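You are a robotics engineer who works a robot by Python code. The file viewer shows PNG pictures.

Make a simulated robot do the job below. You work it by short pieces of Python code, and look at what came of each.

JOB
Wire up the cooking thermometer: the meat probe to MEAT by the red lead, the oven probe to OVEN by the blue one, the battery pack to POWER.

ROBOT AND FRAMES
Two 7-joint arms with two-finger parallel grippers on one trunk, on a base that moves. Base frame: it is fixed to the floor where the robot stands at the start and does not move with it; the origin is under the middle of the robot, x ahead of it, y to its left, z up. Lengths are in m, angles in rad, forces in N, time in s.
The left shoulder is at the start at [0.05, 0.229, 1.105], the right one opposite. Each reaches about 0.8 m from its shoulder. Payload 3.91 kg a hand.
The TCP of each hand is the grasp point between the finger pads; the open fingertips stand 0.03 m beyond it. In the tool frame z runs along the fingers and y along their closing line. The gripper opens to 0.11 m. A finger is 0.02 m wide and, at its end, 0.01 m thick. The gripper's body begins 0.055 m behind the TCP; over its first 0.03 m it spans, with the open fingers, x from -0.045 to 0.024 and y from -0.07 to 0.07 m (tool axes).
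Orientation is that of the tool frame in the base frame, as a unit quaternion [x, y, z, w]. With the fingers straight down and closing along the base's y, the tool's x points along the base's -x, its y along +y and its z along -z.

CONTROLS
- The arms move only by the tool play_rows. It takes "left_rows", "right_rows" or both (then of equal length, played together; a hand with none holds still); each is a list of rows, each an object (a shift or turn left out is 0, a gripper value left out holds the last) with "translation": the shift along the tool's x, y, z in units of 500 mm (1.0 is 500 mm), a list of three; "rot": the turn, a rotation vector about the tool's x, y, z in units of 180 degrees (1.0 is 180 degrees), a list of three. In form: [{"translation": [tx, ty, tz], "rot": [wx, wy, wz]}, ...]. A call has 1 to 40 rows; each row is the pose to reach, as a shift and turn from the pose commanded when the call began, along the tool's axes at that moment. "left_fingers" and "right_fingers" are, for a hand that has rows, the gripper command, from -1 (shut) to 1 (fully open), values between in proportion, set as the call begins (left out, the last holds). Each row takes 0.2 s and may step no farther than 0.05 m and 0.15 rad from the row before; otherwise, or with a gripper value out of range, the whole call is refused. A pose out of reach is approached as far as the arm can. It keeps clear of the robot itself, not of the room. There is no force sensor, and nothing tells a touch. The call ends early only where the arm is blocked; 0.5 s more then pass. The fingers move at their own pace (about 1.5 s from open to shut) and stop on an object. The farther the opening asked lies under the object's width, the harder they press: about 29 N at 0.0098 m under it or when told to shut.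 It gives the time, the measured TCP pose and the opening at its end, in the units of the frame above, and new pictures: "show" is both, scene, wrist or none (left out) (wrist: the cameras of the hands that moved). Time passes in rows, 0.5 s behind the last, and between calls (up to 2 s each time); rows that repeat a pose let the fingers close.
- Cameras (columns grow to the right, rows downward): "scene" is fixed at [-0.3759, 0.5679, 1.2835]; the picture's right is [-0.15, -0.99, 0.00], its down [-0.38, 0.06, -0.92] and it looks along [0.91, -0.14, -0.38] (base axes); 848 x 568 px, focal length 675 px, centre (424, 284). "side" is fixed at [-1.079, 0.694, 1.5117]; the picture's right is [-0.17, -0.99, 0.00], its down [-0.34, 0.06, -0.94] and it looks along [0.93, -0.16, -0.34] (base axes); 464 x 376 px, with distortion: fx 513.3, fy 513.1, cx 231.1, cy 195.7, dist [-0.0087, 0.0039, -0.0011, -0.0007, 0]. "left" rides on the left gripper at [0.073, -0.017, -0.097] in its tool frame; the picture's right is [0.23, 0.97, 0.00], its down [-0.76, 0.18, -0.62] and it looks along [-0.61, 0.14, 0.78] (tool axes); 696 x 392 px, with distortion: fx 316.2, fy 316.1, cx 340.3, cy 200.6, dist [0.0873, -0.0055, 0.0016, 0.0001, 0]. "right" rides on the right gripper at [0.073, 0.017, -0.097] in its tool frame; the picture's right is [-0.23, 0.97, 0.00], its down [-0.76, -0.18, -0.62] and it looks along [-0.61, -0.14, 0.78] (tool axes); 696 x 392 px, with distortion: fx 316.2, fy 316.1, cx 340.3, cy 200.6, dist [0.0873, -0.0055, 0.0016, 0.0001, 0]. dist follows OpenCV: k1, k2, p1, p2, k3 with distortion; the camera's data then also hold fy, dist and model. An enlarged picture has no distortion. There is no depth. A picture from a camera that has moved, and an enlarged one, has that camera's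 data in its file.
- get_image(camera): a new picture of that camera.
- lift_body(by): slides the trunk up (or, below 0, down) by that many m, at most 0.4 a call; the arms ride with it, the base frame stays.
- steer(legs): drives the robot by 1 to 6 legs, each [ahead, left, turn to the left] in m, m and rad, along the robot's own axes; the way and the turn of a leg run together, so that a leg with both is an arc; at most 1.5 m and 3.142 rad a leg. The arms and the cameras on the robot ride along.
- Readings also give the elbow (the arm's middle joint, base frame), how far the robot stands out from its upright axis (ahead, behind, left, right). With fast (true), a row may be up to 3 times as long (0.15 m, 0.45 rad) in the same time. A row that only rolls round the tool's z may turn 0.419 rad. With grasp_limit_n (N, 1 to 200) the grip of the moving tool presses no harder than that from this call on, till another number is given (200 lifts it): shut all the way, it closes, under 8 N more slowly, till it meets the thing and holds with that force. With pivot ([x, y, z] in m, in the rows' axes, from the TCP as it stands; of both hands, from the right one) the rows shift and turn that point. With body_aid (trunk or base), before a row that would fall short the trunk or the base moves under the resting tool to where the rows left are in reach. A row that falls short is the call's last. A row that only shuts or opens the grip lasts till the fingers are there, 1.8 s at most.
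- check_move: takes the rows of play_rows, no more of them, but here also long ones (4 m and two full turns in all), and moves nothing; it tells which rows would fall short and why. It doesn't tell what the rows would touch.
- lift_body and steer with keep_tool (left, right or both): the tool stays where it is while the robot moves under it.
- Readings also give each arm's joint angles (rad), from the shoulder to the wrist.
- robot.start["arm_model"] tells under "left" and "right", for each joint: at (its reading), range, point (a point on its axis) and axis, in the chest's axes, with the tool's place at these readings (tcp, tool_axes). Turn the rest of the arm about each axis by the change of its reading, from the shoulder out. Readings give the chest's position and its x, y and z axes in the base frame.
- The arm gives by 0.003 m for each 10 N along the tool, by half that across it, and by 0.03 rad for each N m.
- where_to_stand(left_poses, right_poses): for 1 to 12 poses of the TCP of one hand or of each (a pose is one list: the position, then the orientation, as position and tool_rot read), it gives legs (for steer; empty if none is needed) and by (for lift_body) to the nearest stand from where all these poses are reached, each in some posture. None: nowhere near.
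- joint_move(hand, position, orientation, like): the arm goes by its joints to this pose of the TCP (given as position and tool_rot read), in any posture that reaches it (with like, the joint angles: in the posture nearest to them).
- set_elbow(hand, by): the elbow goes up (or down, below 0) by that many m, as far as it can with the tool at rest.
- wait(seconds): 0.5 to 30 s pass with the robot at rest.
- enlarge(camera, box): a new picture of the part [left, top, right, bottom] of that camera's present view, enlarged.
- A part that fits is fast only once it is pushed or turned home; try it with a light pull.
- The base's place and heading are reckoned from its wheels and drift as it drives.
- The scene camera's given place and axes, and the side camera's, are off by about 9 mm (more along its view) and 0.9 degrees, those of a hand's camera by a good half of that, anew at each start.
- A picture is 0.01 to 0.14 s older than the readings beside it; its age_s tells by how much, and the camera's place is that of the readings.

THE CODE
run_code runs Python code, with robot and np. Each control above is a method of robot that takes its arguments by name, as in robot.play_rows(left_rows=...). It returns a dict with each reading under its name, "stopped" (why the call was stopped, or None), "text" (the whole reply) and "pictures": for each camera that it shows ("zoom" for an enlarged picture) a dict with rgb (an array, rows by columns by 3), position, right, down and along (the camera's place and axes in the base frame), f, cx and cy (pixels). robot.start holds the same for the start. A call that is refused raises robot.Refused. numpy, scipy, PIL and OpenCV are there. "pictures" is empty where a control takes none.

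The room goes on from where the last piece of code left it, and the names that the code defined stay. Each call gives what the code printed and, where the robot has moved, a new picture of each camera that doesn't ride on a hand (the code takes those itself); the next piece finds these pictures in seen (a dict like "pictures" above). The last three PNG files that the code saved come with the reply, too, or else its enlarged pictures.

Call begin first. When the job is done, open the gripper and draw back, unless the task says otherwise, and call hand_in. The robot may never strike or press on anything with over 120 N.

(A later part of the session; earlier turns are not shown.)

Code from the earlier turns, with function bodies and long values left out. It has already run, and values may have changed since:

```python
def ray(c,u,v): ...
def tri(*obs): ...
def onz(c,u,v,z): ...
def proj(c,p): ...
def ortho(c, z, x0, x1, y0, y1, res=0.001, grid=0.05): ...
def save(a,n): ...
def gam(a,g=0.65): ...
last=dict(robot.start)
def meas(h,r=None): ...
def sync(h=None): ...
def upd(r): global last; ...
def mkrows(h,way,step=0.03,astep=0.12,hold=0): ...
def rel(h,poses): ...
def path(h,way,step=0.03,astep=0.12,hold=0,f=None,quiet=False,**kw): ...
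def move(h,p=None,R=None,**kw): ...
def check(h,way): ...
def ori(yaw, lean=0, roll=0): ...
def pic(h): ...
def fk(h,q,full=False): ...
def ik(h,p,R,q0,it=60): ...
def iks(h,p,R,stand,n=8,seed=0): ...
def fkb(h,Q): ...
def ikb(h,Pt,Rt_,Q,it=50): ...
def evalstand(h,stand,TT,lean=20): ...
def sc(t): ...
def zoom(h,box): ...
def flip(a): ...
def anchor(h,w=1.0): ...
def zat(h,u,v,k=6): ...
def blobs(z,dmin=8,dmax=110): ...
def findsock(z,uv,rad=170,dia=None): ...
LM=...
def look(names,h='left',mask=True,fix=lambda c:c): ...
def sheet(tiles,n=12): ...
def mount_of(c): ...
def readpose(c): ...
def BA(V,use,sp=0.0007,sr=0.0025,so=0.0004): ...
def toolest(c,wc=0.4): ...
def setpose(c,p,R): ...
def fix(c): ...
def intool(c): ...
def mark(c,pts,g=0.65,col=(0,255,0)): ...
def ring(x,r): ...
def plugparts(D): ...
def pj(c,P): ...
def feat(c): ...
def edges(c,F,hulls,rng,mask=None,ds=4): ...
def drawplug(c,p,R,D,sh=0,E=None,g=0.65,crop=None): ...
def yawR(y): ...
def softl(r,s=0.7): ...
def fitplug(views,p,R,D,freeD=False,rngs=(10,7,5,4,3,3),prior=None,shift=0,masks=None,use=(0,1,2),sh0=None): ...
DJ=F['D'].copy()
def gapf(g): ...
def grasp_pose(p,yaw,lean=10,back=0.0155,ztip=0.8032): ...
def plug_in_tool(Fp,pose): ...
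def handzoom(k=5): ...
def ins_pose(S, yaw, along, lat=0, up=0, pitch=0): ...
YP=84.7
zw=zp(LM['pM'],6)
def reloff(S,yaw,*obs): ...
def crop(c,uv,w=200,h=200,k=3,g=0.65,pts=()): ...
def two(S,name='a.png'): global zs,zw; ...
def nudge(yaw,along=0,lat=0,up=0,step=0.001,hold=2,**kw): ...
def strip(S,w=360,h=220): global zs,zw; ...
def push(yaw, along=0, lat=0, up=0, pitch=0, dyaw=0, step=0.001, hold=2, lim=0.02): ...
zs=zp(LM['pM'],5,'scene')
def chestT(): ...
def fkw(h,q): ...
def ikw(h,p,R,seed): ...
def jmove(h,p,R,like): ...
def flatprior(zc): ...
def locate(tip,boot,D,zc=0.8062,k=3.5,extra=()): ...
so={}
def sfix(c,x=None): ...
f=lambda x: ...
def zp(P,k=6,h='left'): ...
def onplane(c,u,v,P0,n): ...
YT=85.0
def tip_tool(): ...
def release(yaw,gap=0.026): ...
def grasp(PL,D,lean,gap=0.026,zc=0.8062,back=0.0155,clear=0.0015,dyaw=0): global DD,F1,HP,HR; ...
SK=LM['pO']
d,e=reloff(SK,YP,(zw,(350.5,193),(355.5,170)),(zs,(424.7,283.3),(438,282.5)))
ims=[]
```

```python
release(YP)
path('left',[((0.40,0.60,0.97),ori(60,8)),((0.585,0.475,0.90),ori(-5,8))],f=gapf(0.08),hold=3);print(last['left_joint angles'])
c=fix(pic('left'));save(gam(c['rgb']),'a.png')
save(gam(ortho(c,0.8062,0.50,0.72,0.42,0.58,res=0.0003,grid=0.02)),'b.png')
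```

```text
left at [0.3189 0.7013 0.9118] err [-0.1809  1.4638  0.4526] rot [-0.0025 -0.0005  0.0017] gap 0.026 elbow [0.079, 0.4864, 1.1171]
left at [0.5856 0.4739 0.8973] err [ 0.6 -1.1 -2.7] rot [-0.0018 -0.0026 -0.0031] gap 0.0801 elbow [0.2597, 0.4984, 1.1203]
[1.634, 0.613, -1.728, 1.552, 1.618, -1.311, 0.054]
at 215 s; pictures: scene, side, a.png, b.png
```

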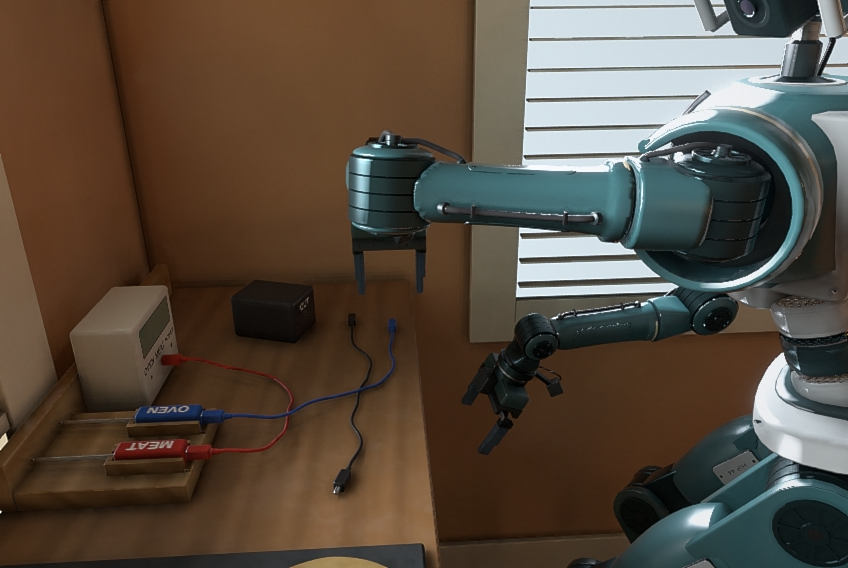

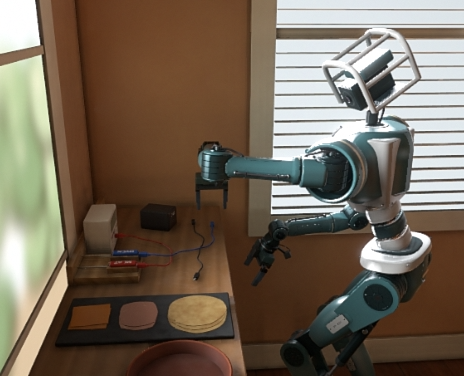

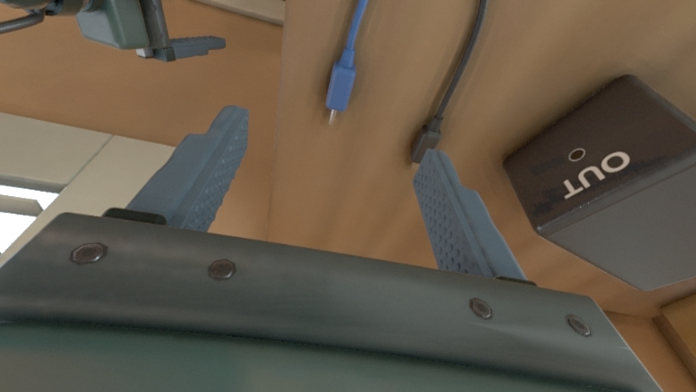

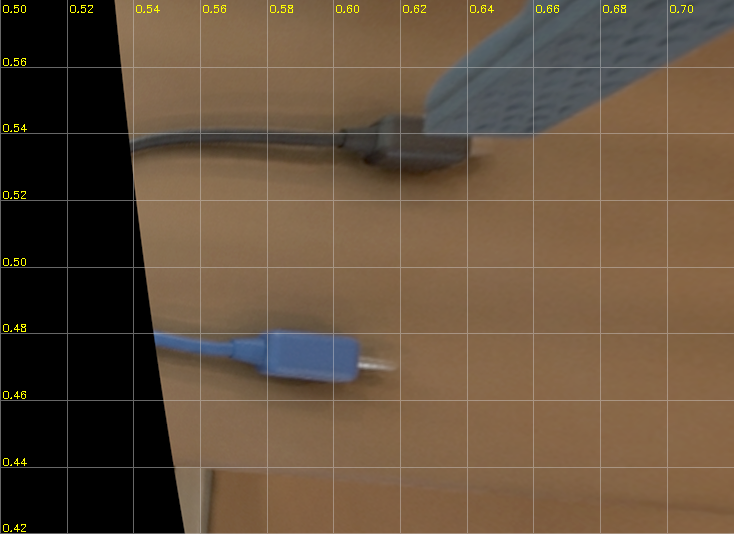

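```python
PL=locate((0.619,0.470),(0.570,0.4755),DJ);save(drawplug(PL['z'],PL['p'],PL['R'],DJ),'b.png')
grasp(PL,DJ,18)
```

```text
plug [0.6052 0.472  0.8062] -5.872481760519696 0.418320974101988 174
left at [0.5815 0.4747 0.8577] err [ 0.9347  0.1357 -0.1219] rot [-0.0003  0.0026  0.0032] gap 0.026 elbow [0.2296, 0.5065, 1.0955]
left at [0.5814 0.476  0.8336] err [0.8347 1.4357 0.7781] rot [-0.0003  0.0026  0.0032] gap 0.026 elbow [0.2302, 0.5053, 1.0859]
[1.511, 0.707, -1.77, 1.635, 1.491, -1.028, 0.059]
pre-close in tool [-0.0149 -0.0004  0.0334] [-5.8812 -0.0576 -0.0192] 0.505307886470149
left at [0.5815 0.4759 0.8336] err [0.9347 1.3357 0.7781] rot [-0.0003  0.0026  0.0032] gap 0.012 elbow [0.2302, 0.5053, 1.0859]
left at [0.581  0.4744 0.8529] err [ 0.4347 -0.1643  0.0781] rot [-0.0003  0.0026  0.0032] gap 0.012 elbow [0.2302, 0.5038, 1.0963]
at 221 s; pictures: scene, side, b.png, a.png
```

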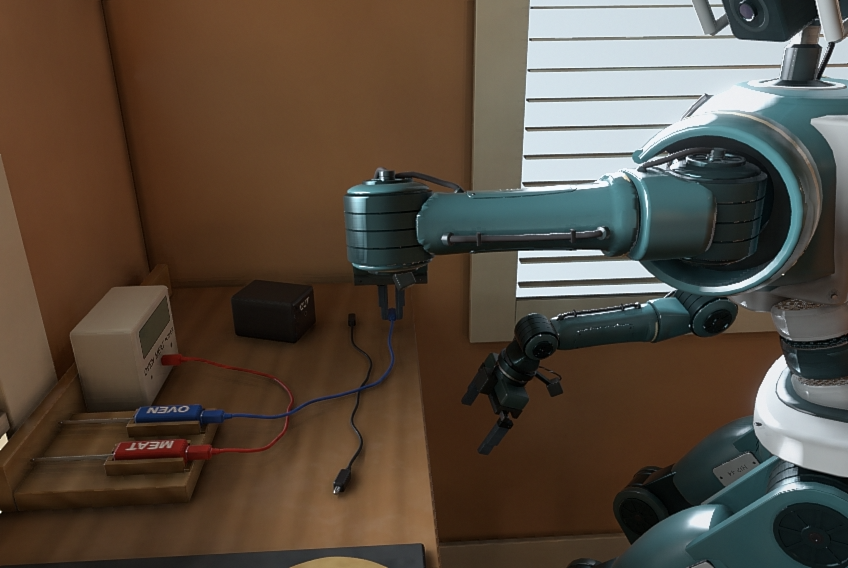

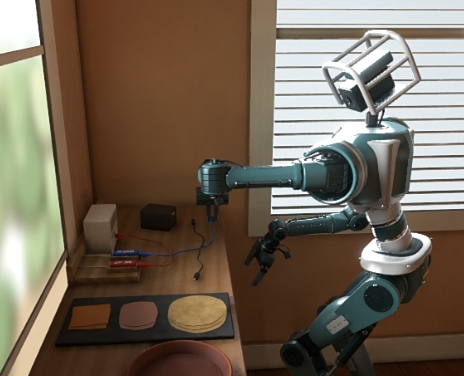

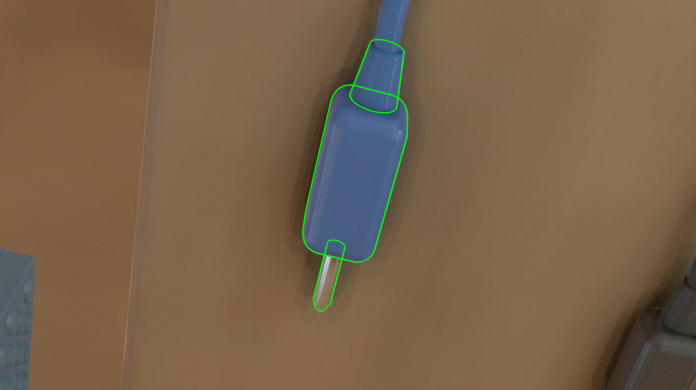

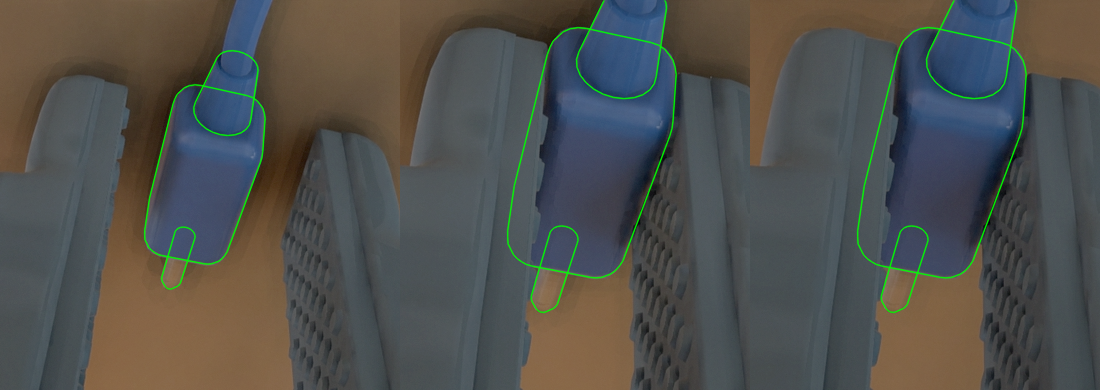

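```python
SK=LM['tO']
path('left',[((0.55,0.51,0.90),ori(8,18)),((0.50,0.62,0.935),ori(50,18)),((0.435,0.715,0.905),ori(83,18)),ins_pose(SK,YT,-0.035,0,0.004)],step=0.012,astep=0.07)
move('left',*ins_pose(SK,YT,-0.009,-0.002,0),step=0.005,hold=3);print(last['left_joint angles'])
two(SK,'a.png');save(gam(pic('left')['rgb']),'c.png')
```

```text
left at [0.4267 0.7403 0.8653] err [ 1.1853  0.9976 -1.5081] rot [-0.0017 -0.003  -0.002 ] gap 0.012 elbow [0.1799, 0.5073, 1.0983]
left at [0.4309 0.7661 0.8628] err [ 1.1269  1.0708 -0.0081] rot [-0.0016 -0.0002 -0.0016] gap 0.012 elbow [0.2045, 0.5095, 1.0951]
[1.531, 0.794, -1.738, 0.916, 1.428, -1.189, 0.878]
pred wrist [[345.5, 196.3], [335.5, 140.8]] scene [[422.2, 284.3], [463.3, 277.8]]
found [355.4799 197.2381  48.2183  37.7808  43.5   ] [425.3155 284.198   20.1916   7.1236  46.    ]
at 229 s; pictures: scene, side, a.png, c.png
```

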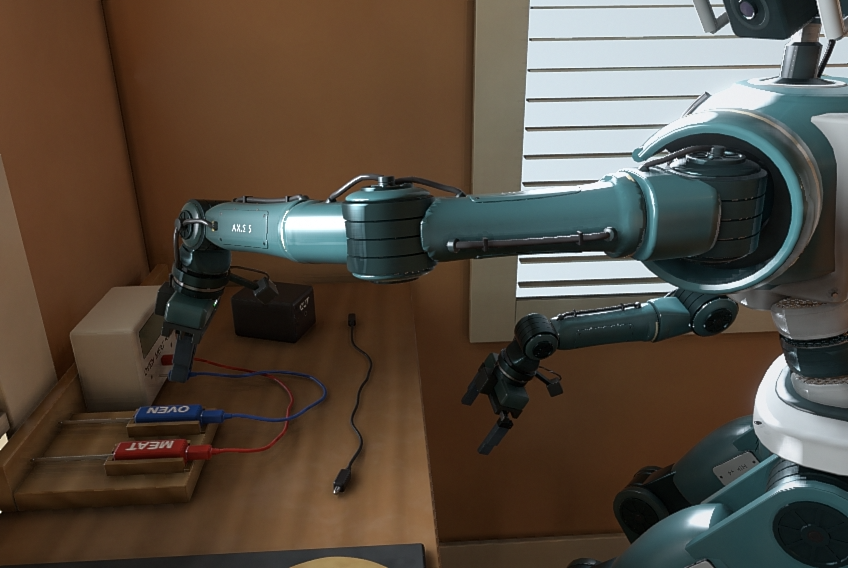

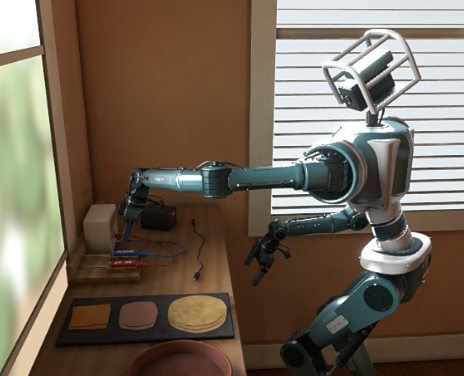

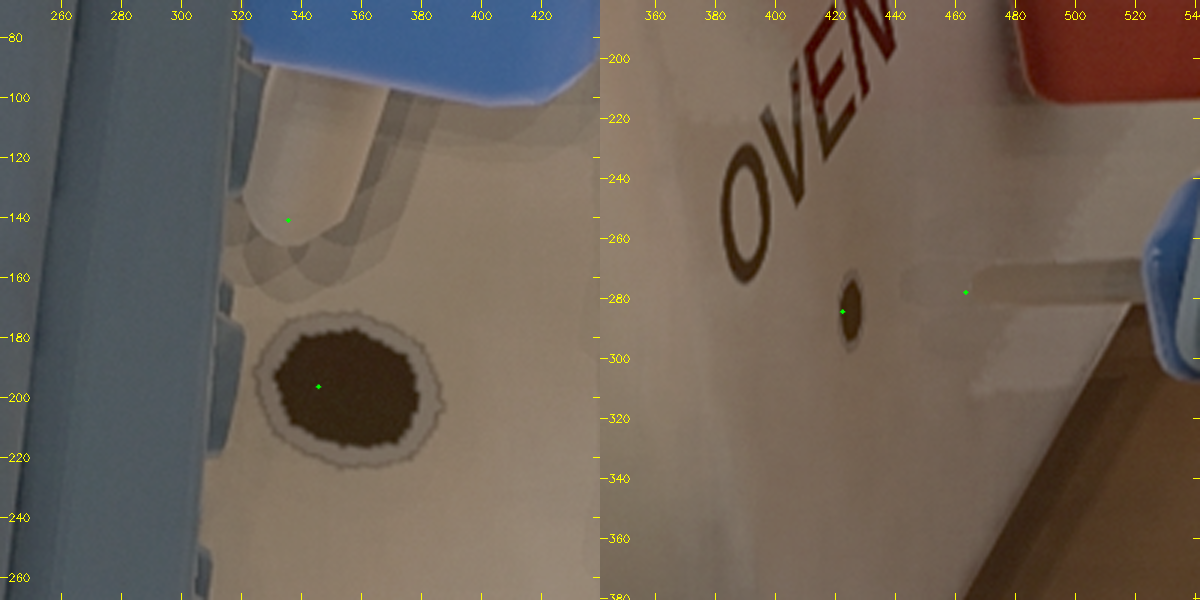

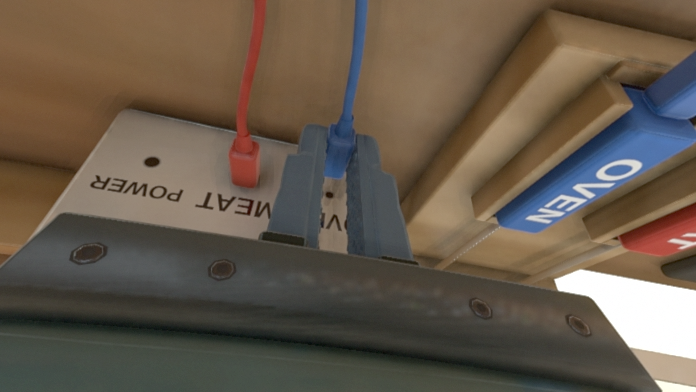

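```python
d,e=reloff(SK,YT,(zw,(355.5,197.2),(337,140)),(zs,(425.3,284.2),(467,275.5)));print(d,e)
push(YT,-d[0]-3,-d[1],-d[2],step=0.002,hold=3)
two(SK,'a.png')
```

```text
[-8.1468 -3.2538 -0.1263] [-0.0297  0.0692  0.0479  0.0615]
lag along,lat,up [ 0.4  0.9 -1.1] rot [-0.0003  0.0015 -0.0016] gap 0.012
pred wrist [[349.3, 194.2], [370.9, 173.9]] scene [[422.2, 284.3], [436.6, 287.7]]
found None [425.0958 284.2069  20.0403   7.4214  41.    ]
at 231 s; pictures: scene, side, a.png
```

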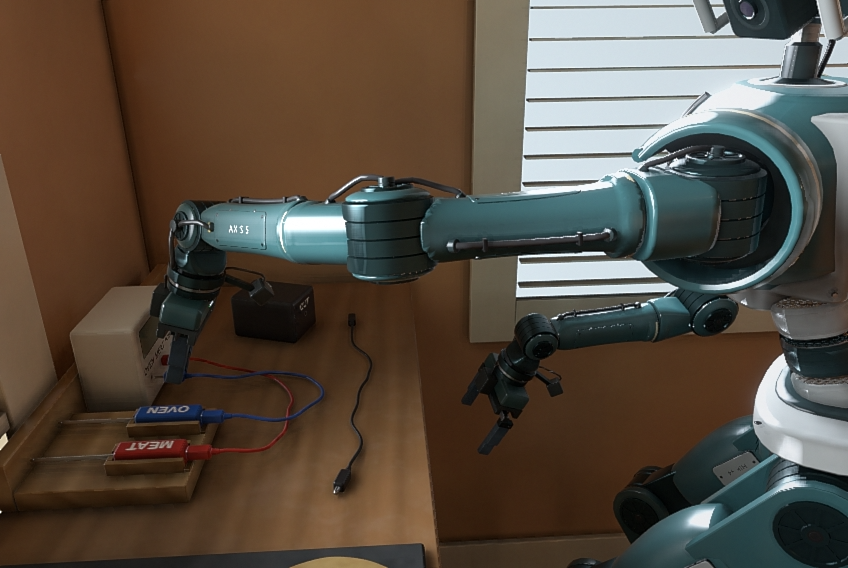

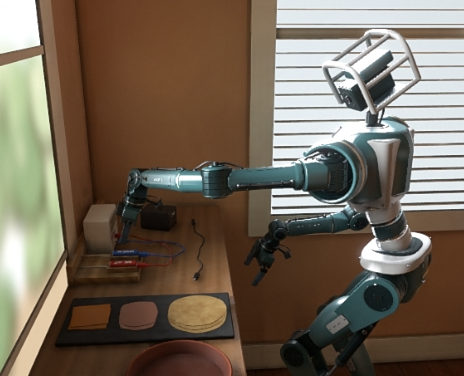

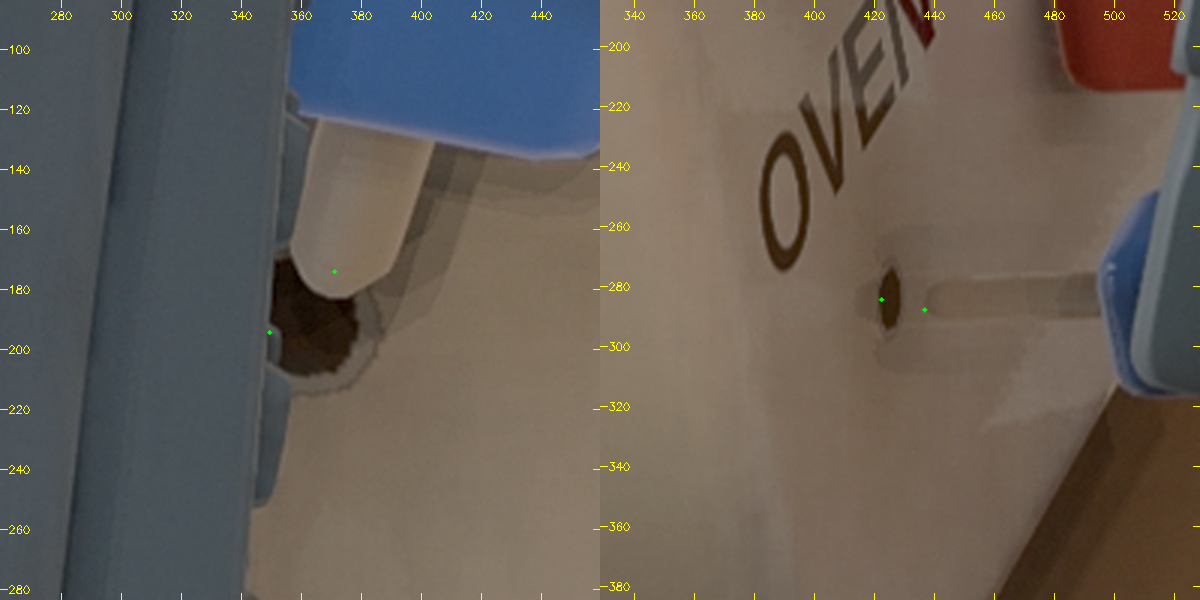

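```python
d,e=reloff(SK,YT,(zw,(355,189.5),(372.5,173)),(zs,(425.2,284.2),(438.5,284.3)));print(d,e)
push(YT,1,-d[1],-d[2],hold=3);two(SK,'b.png')
ims=[]
for s,pt in ((5,0),(6,0),(4,0.006)):
    push(YT,s,pitch=pt);ims.append(strip(SK,h=180))
save(np.vstack(ims),'a.png')
```

```text
[-3.3376  1.0594  0.3273] [-0.0487  0.1141  0.0766  0.0986]
lag along,lat,up [ 0.4 -0.2  0.6] rot [-0.0003  0.0015 -0.0016] gap 0.012
pred wrist [[348.2, 196.0], [353.5, 182.5]] scene [[422.2, 284.3], [432.8, 283.6]]
found None [425.3464 283.8715  19.182    6.6158  34.    ]
lag along,lat,up [ 0.8 -0.3  1.3] rot [-0.0009  0.0043  0.0012] gap 0.012
lag along,lat,up [-0.9 -0.4 -0.1] rot [0.0018 0.0072 0.0016] gap 0.012
lag along,lat,up [-2.7  0.6  0.1] rot [0.0044 0.0077 0.0049] gap 0.012
at 236 s; pictures: scene, side, b.png, a.png
```

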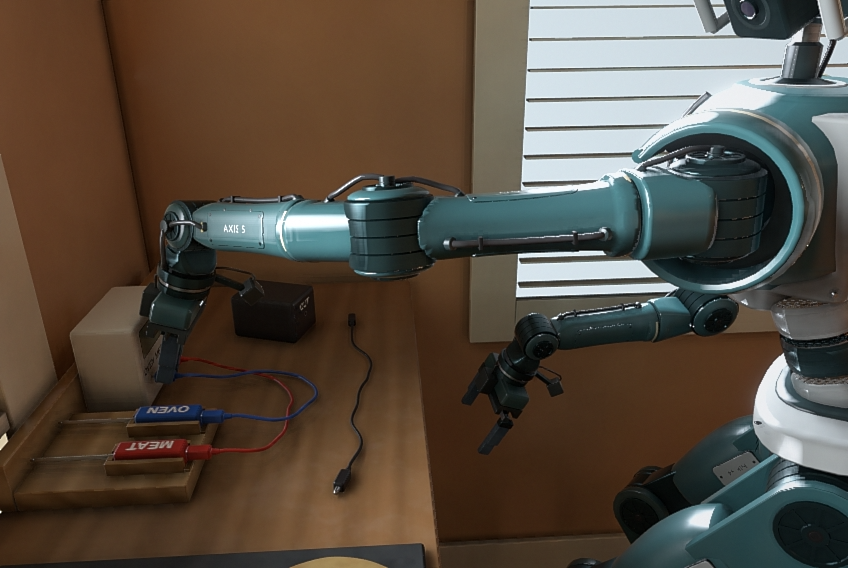

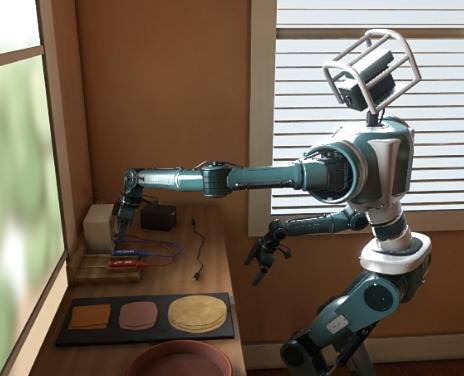

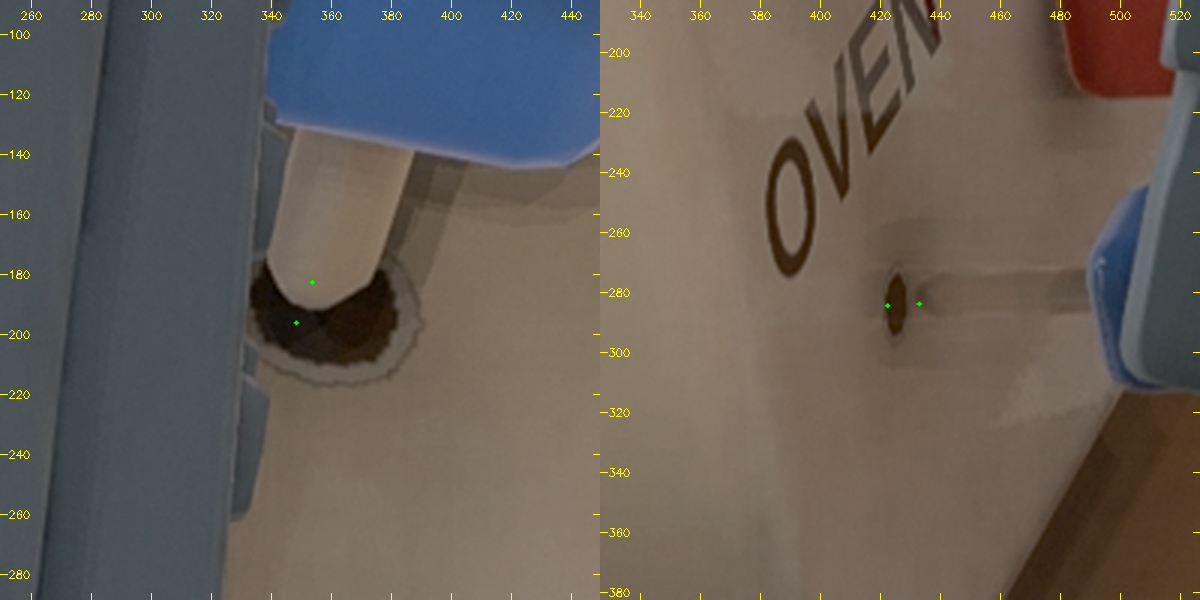

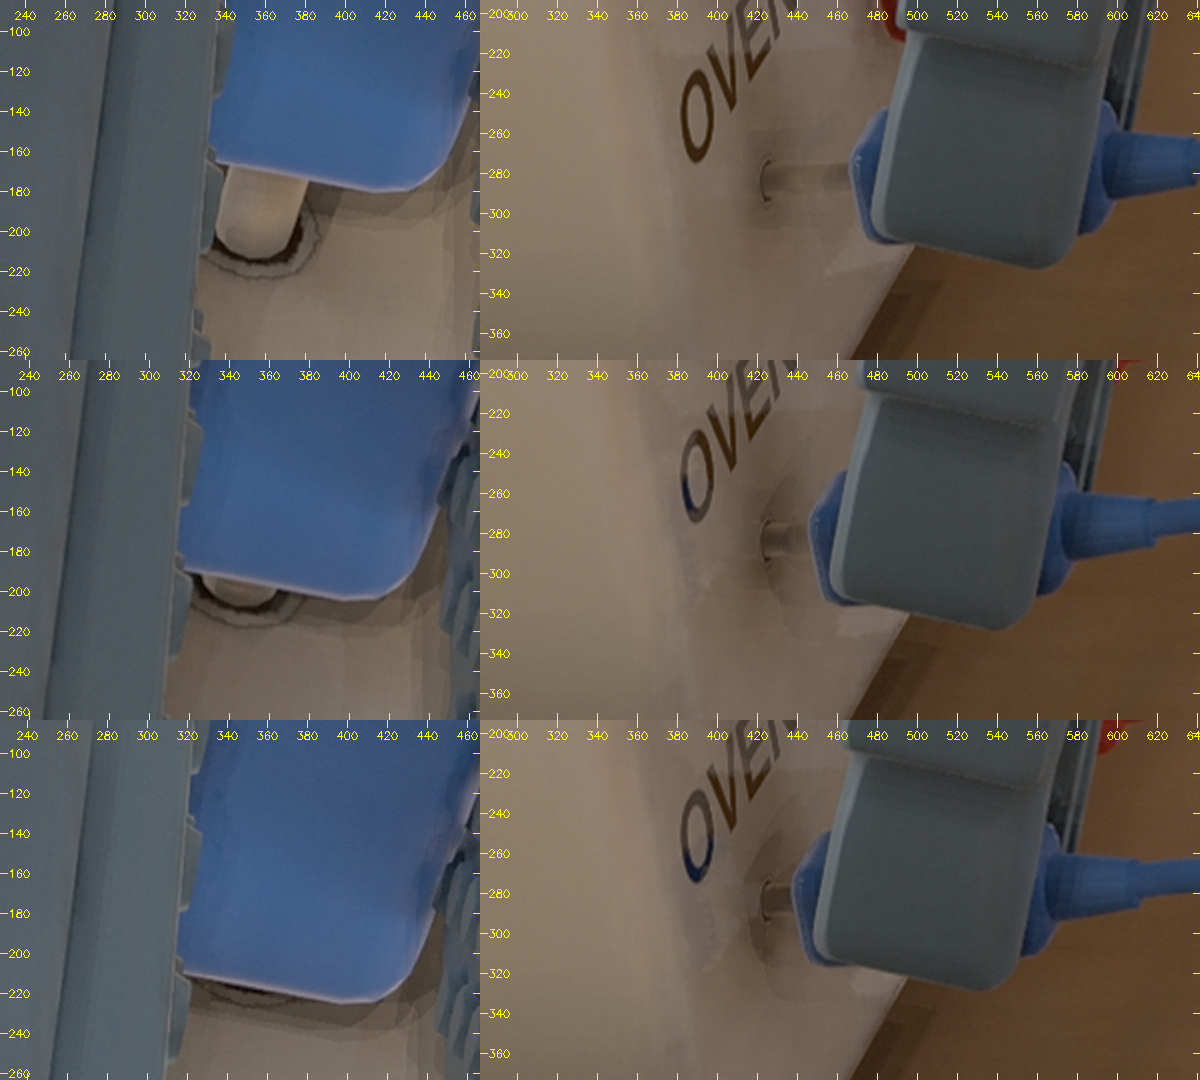

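```python
ims=[]
for s,pt in ((2.5,0.008),(2.2,0.004),(2.0,0.003)):
    push(YT,s,pitch=pt);ims.append(strip(SK,h=180))
save(np.vstack(ims),'a.png')
```

```text
lag along,lat,up [-1.4  1.1  1.4] rot [0.0058 0.0086 0.0066] gap 0.012
lag along,lat,up [-4.1 -0.7 -0.1] rot [0.0057 0.0154 0.0066] gap 0.012
lag along,lat,up [-6.  -0.6  0. ] rot [0.006  0.0212 0.0038] gap 0.012
at 239 s; pictures: scene, side, a.png
```

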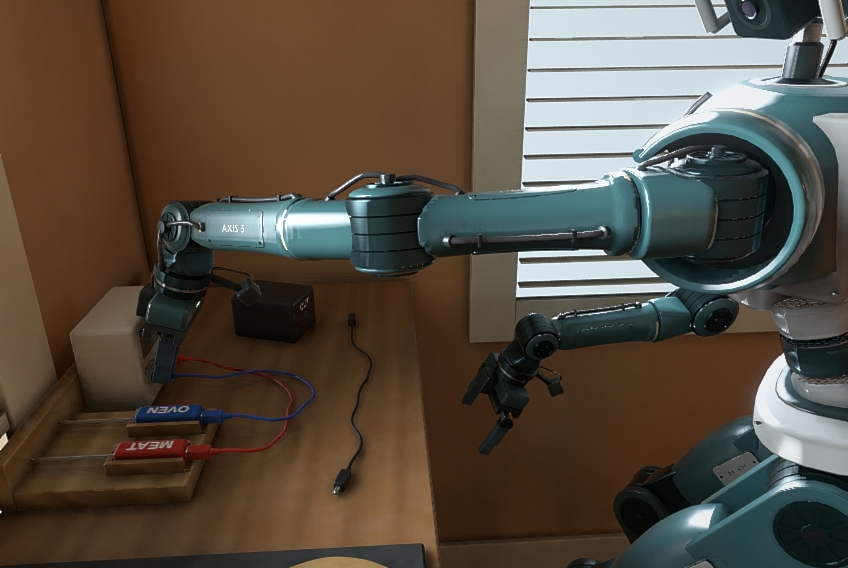

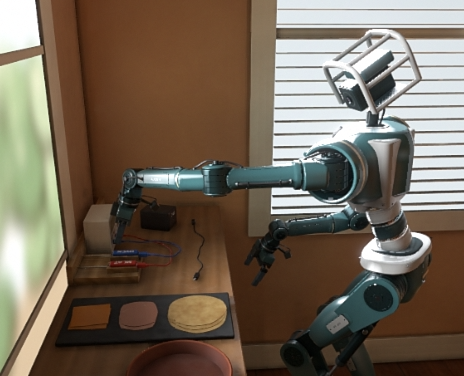

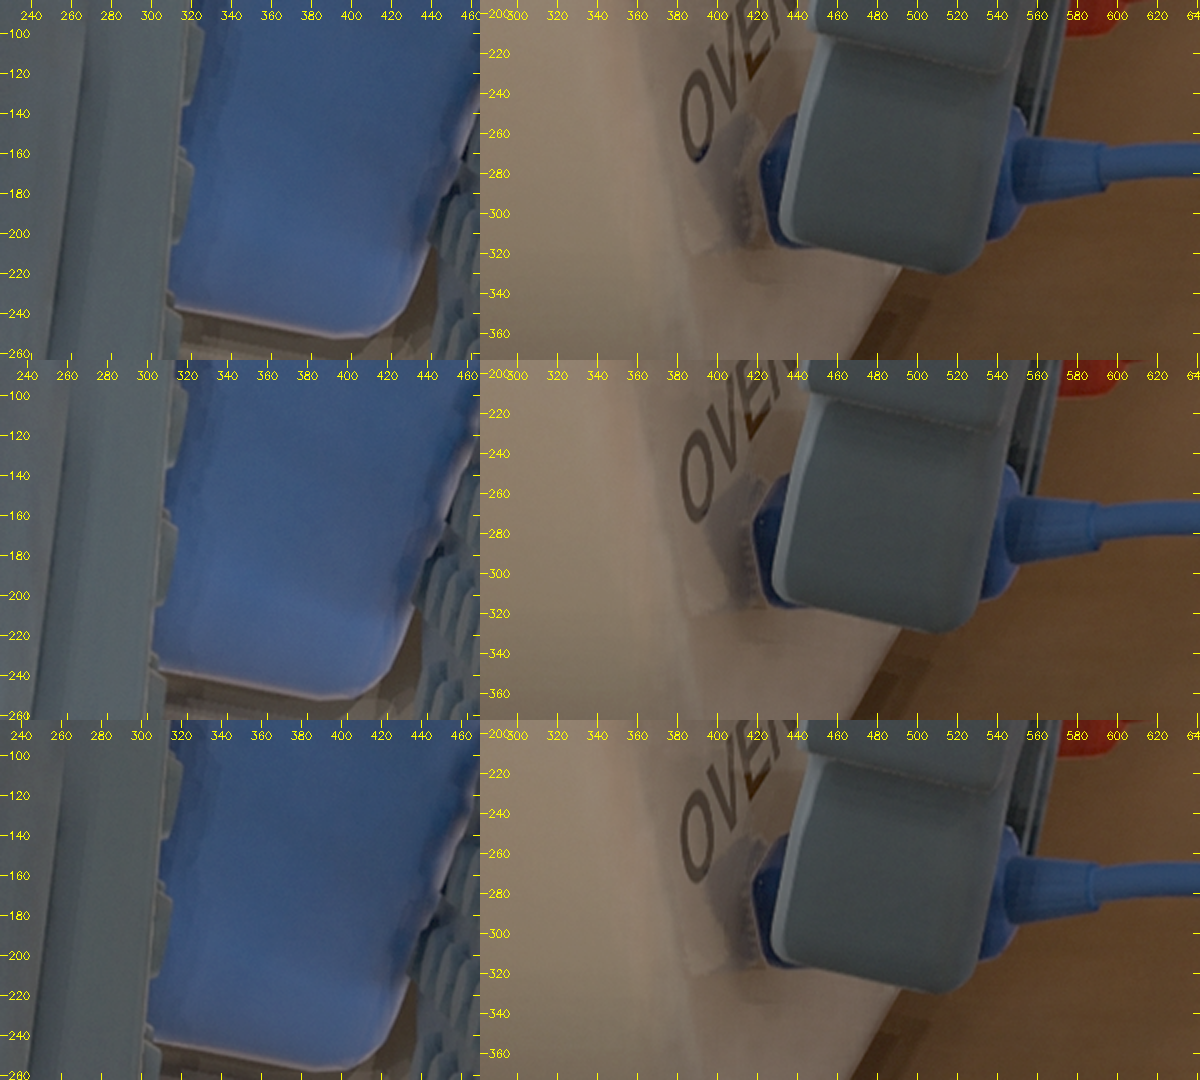

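```python
ims=[]
push(YT,-5.5,pitch=-0.019);ims.append(strip(SK,h=160))
push(YT,-2.3);ims.append(strip(SK,h=160))
push(YT,2.6);ims.append(strip(SK,h=160))
save(np.vstack(ims),'a.png')
```

```text
lag along,lat,up [-1.  -0.4 -0.4] rot [-0.0005  0.0033 -0.0002] gap 0.012
lag along,lat,up [ 1.  -0.6 -0.5] rot [ 0.0006 -0.0008  0.0028] gap 0.012
lag along,lat,up [-1.6 -0.6 -0.5] rot [0.0005 0.0019 0.0028] gap 0.012
at 243 s; pictures: scene, side, a.png
```

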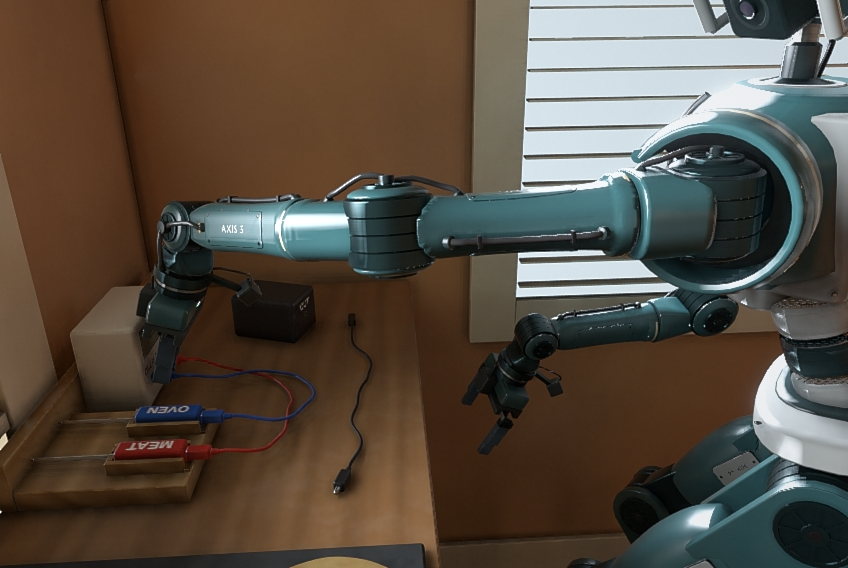

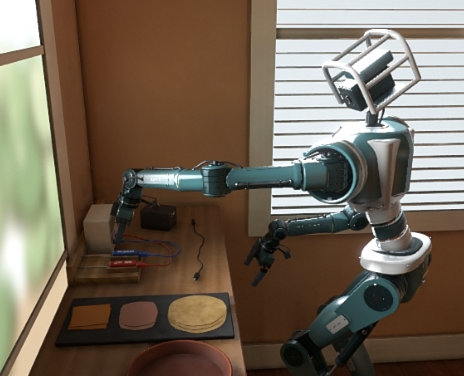

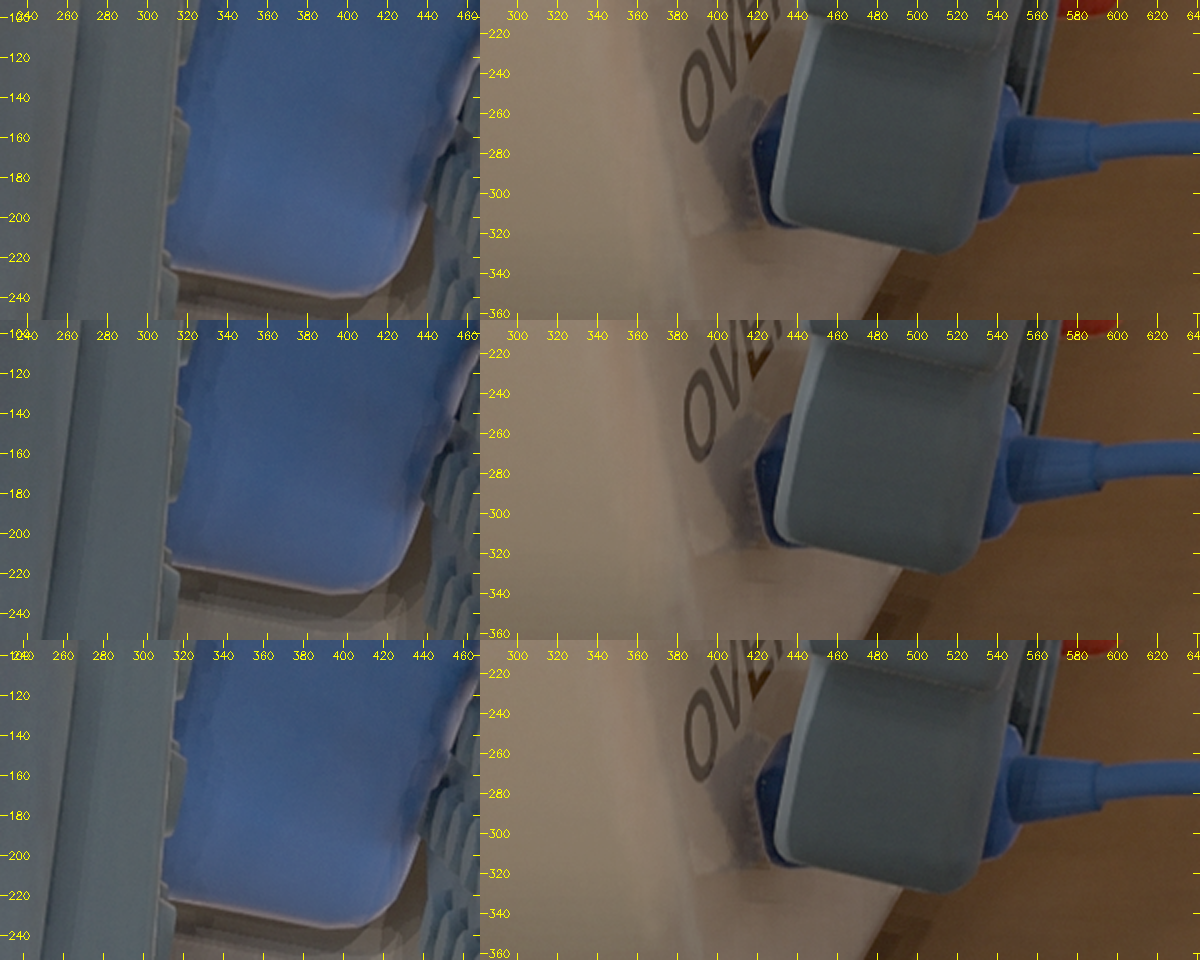

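```python
push(YT,-0.6)
release(YT)
path('left',[((0.45,0.70,0.96),ori(80,15)),((0.60,0.51,0.90),ori(60,5))],f=1,hold=3)
BP=np.array([0.627,0.537,0.807])
K1=zp(BP,3);c=fix(pic('left'));save(gam(c['rgb']),'a.png');vb=[look(['bat'],fix=fix)]
move('left',(0.61,0.515,0.885),ori(75,30),hold=3);K2=zp(BP,3);vb.append(look(['bat'],fix=fix));KB2=fix(pic('left'))
move('left',(0.61,0.53,0.90),ori(5,5),hold=3);K3=zp(BP,3);vb.append(look(['bat'],fix=fix))
save(np.vstack([np.hstack([gam(K1['rgb'])[:388],gam(K2['rgb'])[:388]]),np.hstack([gam(K3['rgb'])[:388],gam(KB2['rgb'])[:388]])]),'b.png')
print([v['obs'] for v in vb])
```

```text
lag along,lat,up [-1.  -0.5 -0.5] rot [-0.0006  0.0007  0.0013] gap 0.012
left at [0.4282 0.7679 0.91  ] err [ 0.4868  1.2384 -0.0799] rot [-0.0019  0.0006  0.0028] gap 0.026 elbow [0.201, 0.5072, 1.1163]
left at [0.6011 0.509  0.9016] err [ 1.1 -1.   1.6] rot [-0.0003 -0.0031  0.0054] gap 0.1099 elbow [0.2921, 0.4893, 1.1221]
left at [0.6108 0.5164 0.8866] err [0.8 1.4 1.6] rot [ 0.0028 -0.0014 -0.0027] gap 0.1099 elbow [0.3043, 0.4865, 1.1256]
left at [0.61   0.53   0.8993] err [ 0.   0.  -0.7] rot [-0.0015 -0.0049 -0.0012] gap 0.1099 elbow [0.296, 0.4883, 1.1229]
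[{'bat': (np.float64(0.13301641537836614), np.float64(0.078546765561793), np.float64(0.02714896284021778), np.float64(0.018582854956985556))}, {'bat': (np.float64(0.10220186257863861), np.float64(-0.06556875622120639), np.float64(0.027594530483981642), np.float64(0.022600610346519504))}, {'bat': (np.float64(0.44922106868219763), np.float64(-0.21801584176408748), np.float64(0.040086221223372416), np.float64(0.02120942249661413))}]
at 255 s; pictures: scene, side, a.png, b.png
```

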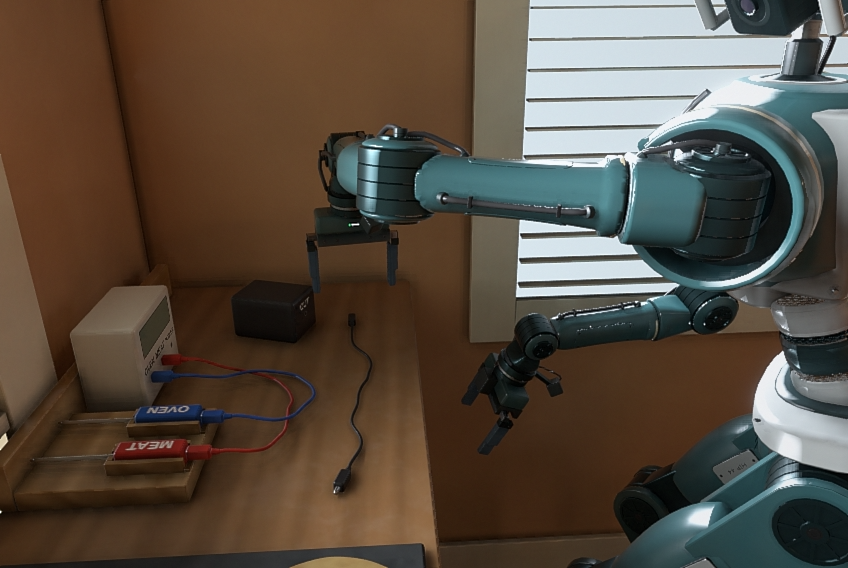

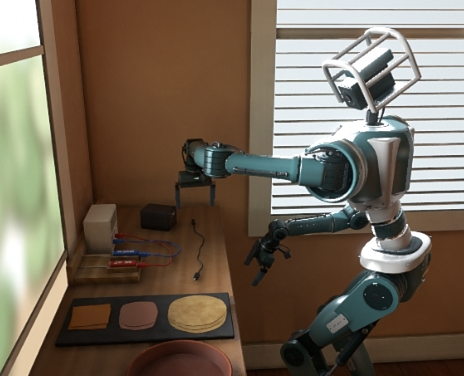

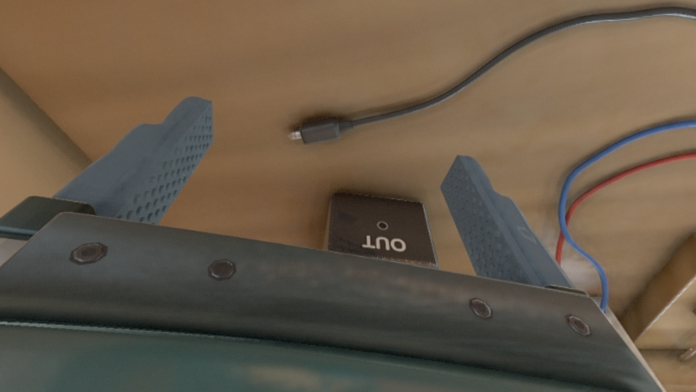

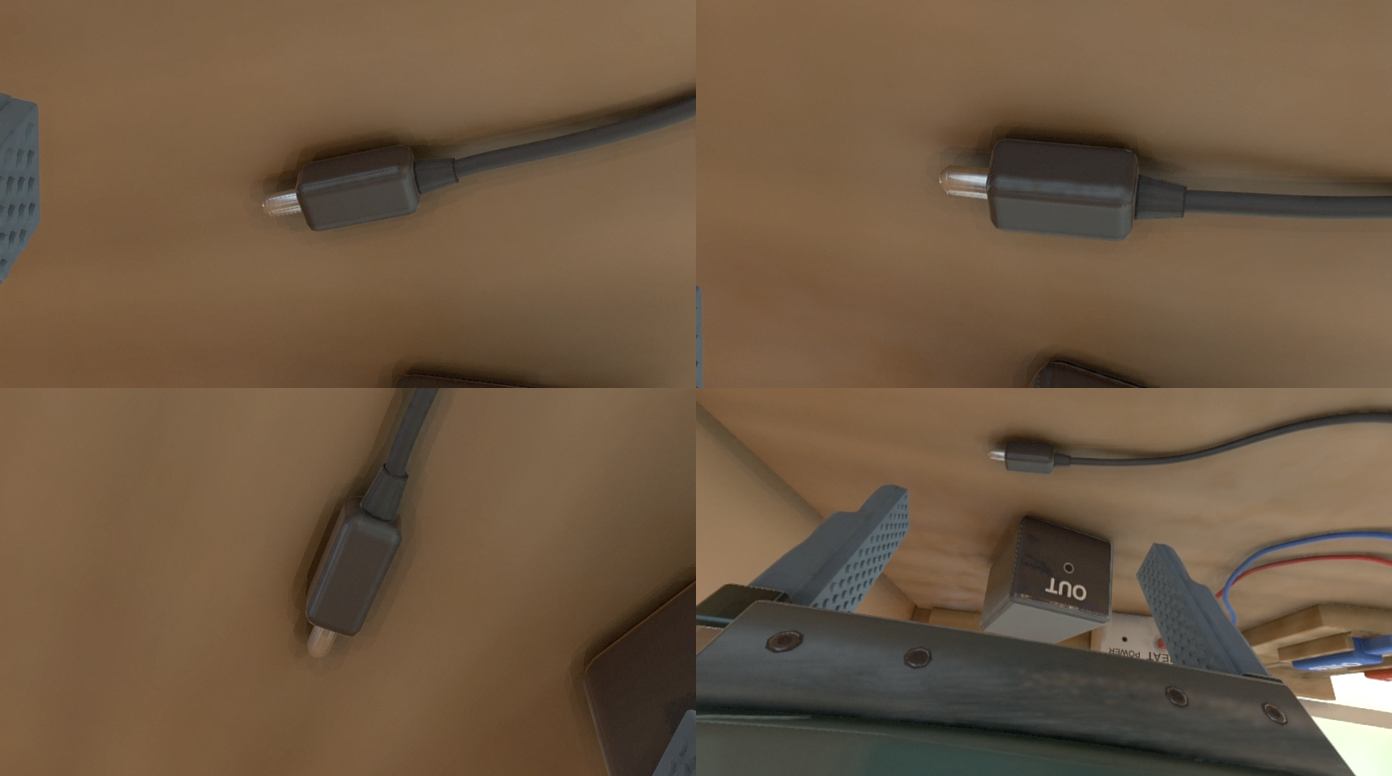

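```python
tip,e=tri((K1,263,208),(K2,243,180),(K3,316,264));be,e2=tri((K1,457,170),(K2,489,201),(K3,395,84));print(tip,e,be,e2,np.linalg.norm(tip-be))
yw=np.degrees(np.arctan2(*(tip-be)[1::-1]))
D0=DJ.copy();D0[4:8]=[0.0095,0.00275,0.0013,0.0015]
VV=[K1,K2,K3]
F=fitplug(VV,tip-yawR(yw).apply([D0[4],0,0]),yawR(yw),D0,shift=3,rngs=(8,6))
F=fitplug(VV,F['p'],F['R'],D0,freeD=True,shift=3,sh0=F['sh'],rngs=(6,5,4,3,3))
print(F['p'],F['R'].as_euler('ZYX',degrees=True),F['D']*1000,F['sh'],F['rms'])
save(np.hstack([drawplug(c,F['p'],F['R'],F['D'],s,crop=330) for c,s in zip(VV,F['sh'])]),'a.png')
def nrm(v,k):
    cf=fix(v);c2={a:b for a,b in cf.items() if a not in('dist','fy')};o=v['obs'][k];return (c2,o[0]*cf['f']+cf['cx'],o[1]*cf['f']+cf['cy'])
print(tri(*[nrm(v,'bat') for v in vb]))
print(tri(*[nrm(v,'bat') for v in vb],(sfix(so['bat'][0]),*so['bat'][1])))
move('left',(0.585,0.60,0.98),ori(65,-15),hold=3)
KT=fix(pic('left'));save(gam(KT['rgb']),'b.png');save(gam(ortho(KT,0.860,0.53,0.72,0.57,0.75,res=0.00025,grid=0.02),0.5),'c.png')
```

```text
[0.6468 0.536  0.8064] [0.0005 0.0003 0.0002] [0.6016 0.5384 0.807 ] [0.0001 0.0005 0.0005] 0.04531639733665384
[0.637  0.5359 0.807 ] [-3.9502 -0.1608  2.5007] [26.603  12.6938 12.8949  2.8654  9.412   2.5772  1.3327  1.9822  8.6838  3.8401  2.726 ] [[-1.6217 -0.6734]
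 [ 1.4603  0.1757]
 [ 0.6159  0.584 ]] 0.32444074713214377
(array([0.5979, 0.6104, 0.8362]), array([0.0003, 0.0004, 0.0002]))
(array([0.5978, 0.6102, 0.8364]), array([0.0003, 0.0005, 0.0002, 0.0002]))
left at [0.5843 0.5977 0.9796] err [-0.7 -2.3 -0.4] rot [-0.     -0.0008 -0.0065] gap 0.1099 elbow [0.4043, 0.4215, 1.131]
at 258 s; pictures: scene, side, a.png, b.png, c.png
```

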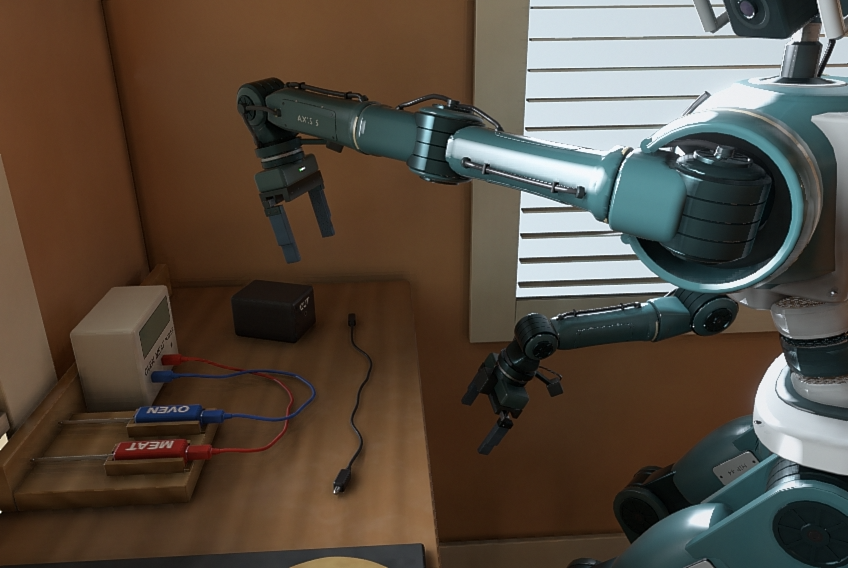

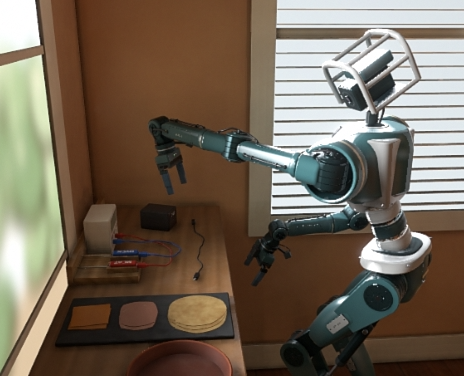

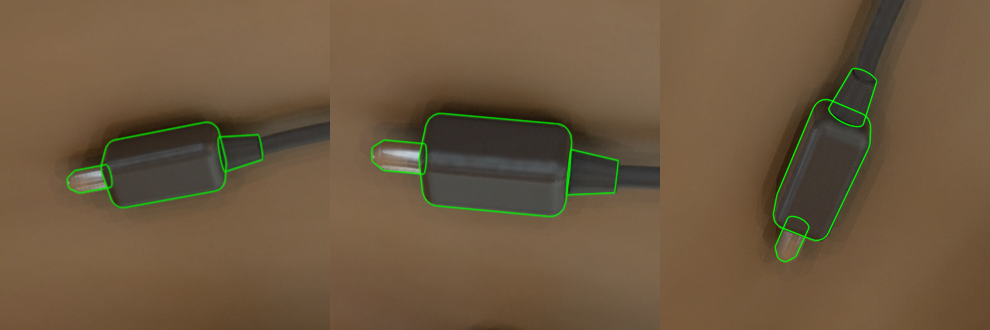

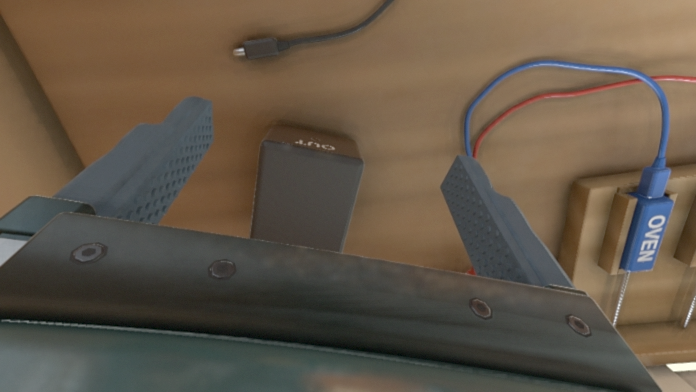

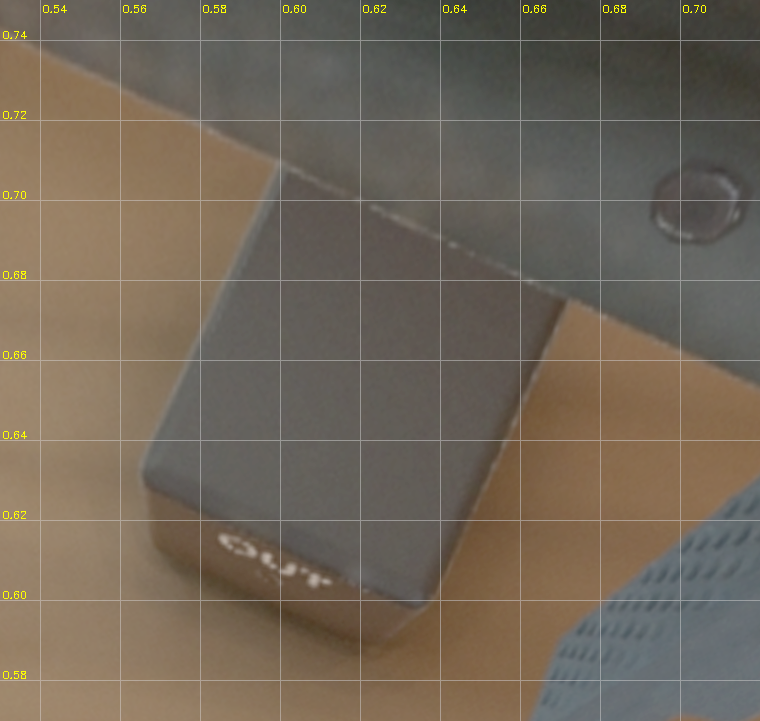

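```python
DB=F['D'].copy();LM['bat']=np.array([0.5978,0.6102,0.8362]);YB=65.8
PL=dict(F);PL['yaw']=F['R'].as_euler('ZYX',degrees=True)[0];PL['R']=yawR(PL['yaw'])
move('left',(0.60,0.54,0.93),ori(10,10),f=gapf(0.026))
grasp(PL,DB,10,zc=0.8066,clear=0.0018)
```

```text
left at [0.6    0.5394 0.9309] err [ 0.  -0.6  0.9] rot [ 0.0028  0.002  -0.0015] gap 0.0261 elbow [0.2732, 0.4988, 1.1267]
left at [0.6178 0.5385 0.8578] err [1.4431 1.2108 0.0193] rot [-0.0003 -0.0017  0.0027] gap 0.0261 elbow [0.2894, 0.4899, 1.0878]
left at [0.6179 0.5372 0.8332] err [ 1.5431 -0.0892  0.4193] rot [-0.0003 -0.0017  0.0027] gap 0.0261 elbow [0.293, 0.4886, 1.0756]
[1.461, 0.501, -1.677, 1.175, 1.574, -1.215, -0.183]
pre-close in tool [-0.0153  0.0002  0.0295] [-3.5672 -0.0187 -0.045 ] 0.5779943004096424
left at [0.6179 0.5372 0.8332] err [ 1.5431 -0.0892  0.4193] rot [-0.0003 -0.0017  0.0027] gap 0.0119 elbow [0.293, 0.4886, 1.0756]
left at [0.6176 0.5368 0.8523] err [ 1.2431 -0.4892 -0.4807] rot [-0.0003 -0.0017  0.0027] gap 0.0119 elbow [0.2907, 0.4923, 1.0817]
at 266 s; pictures: scene, side, a.png
```

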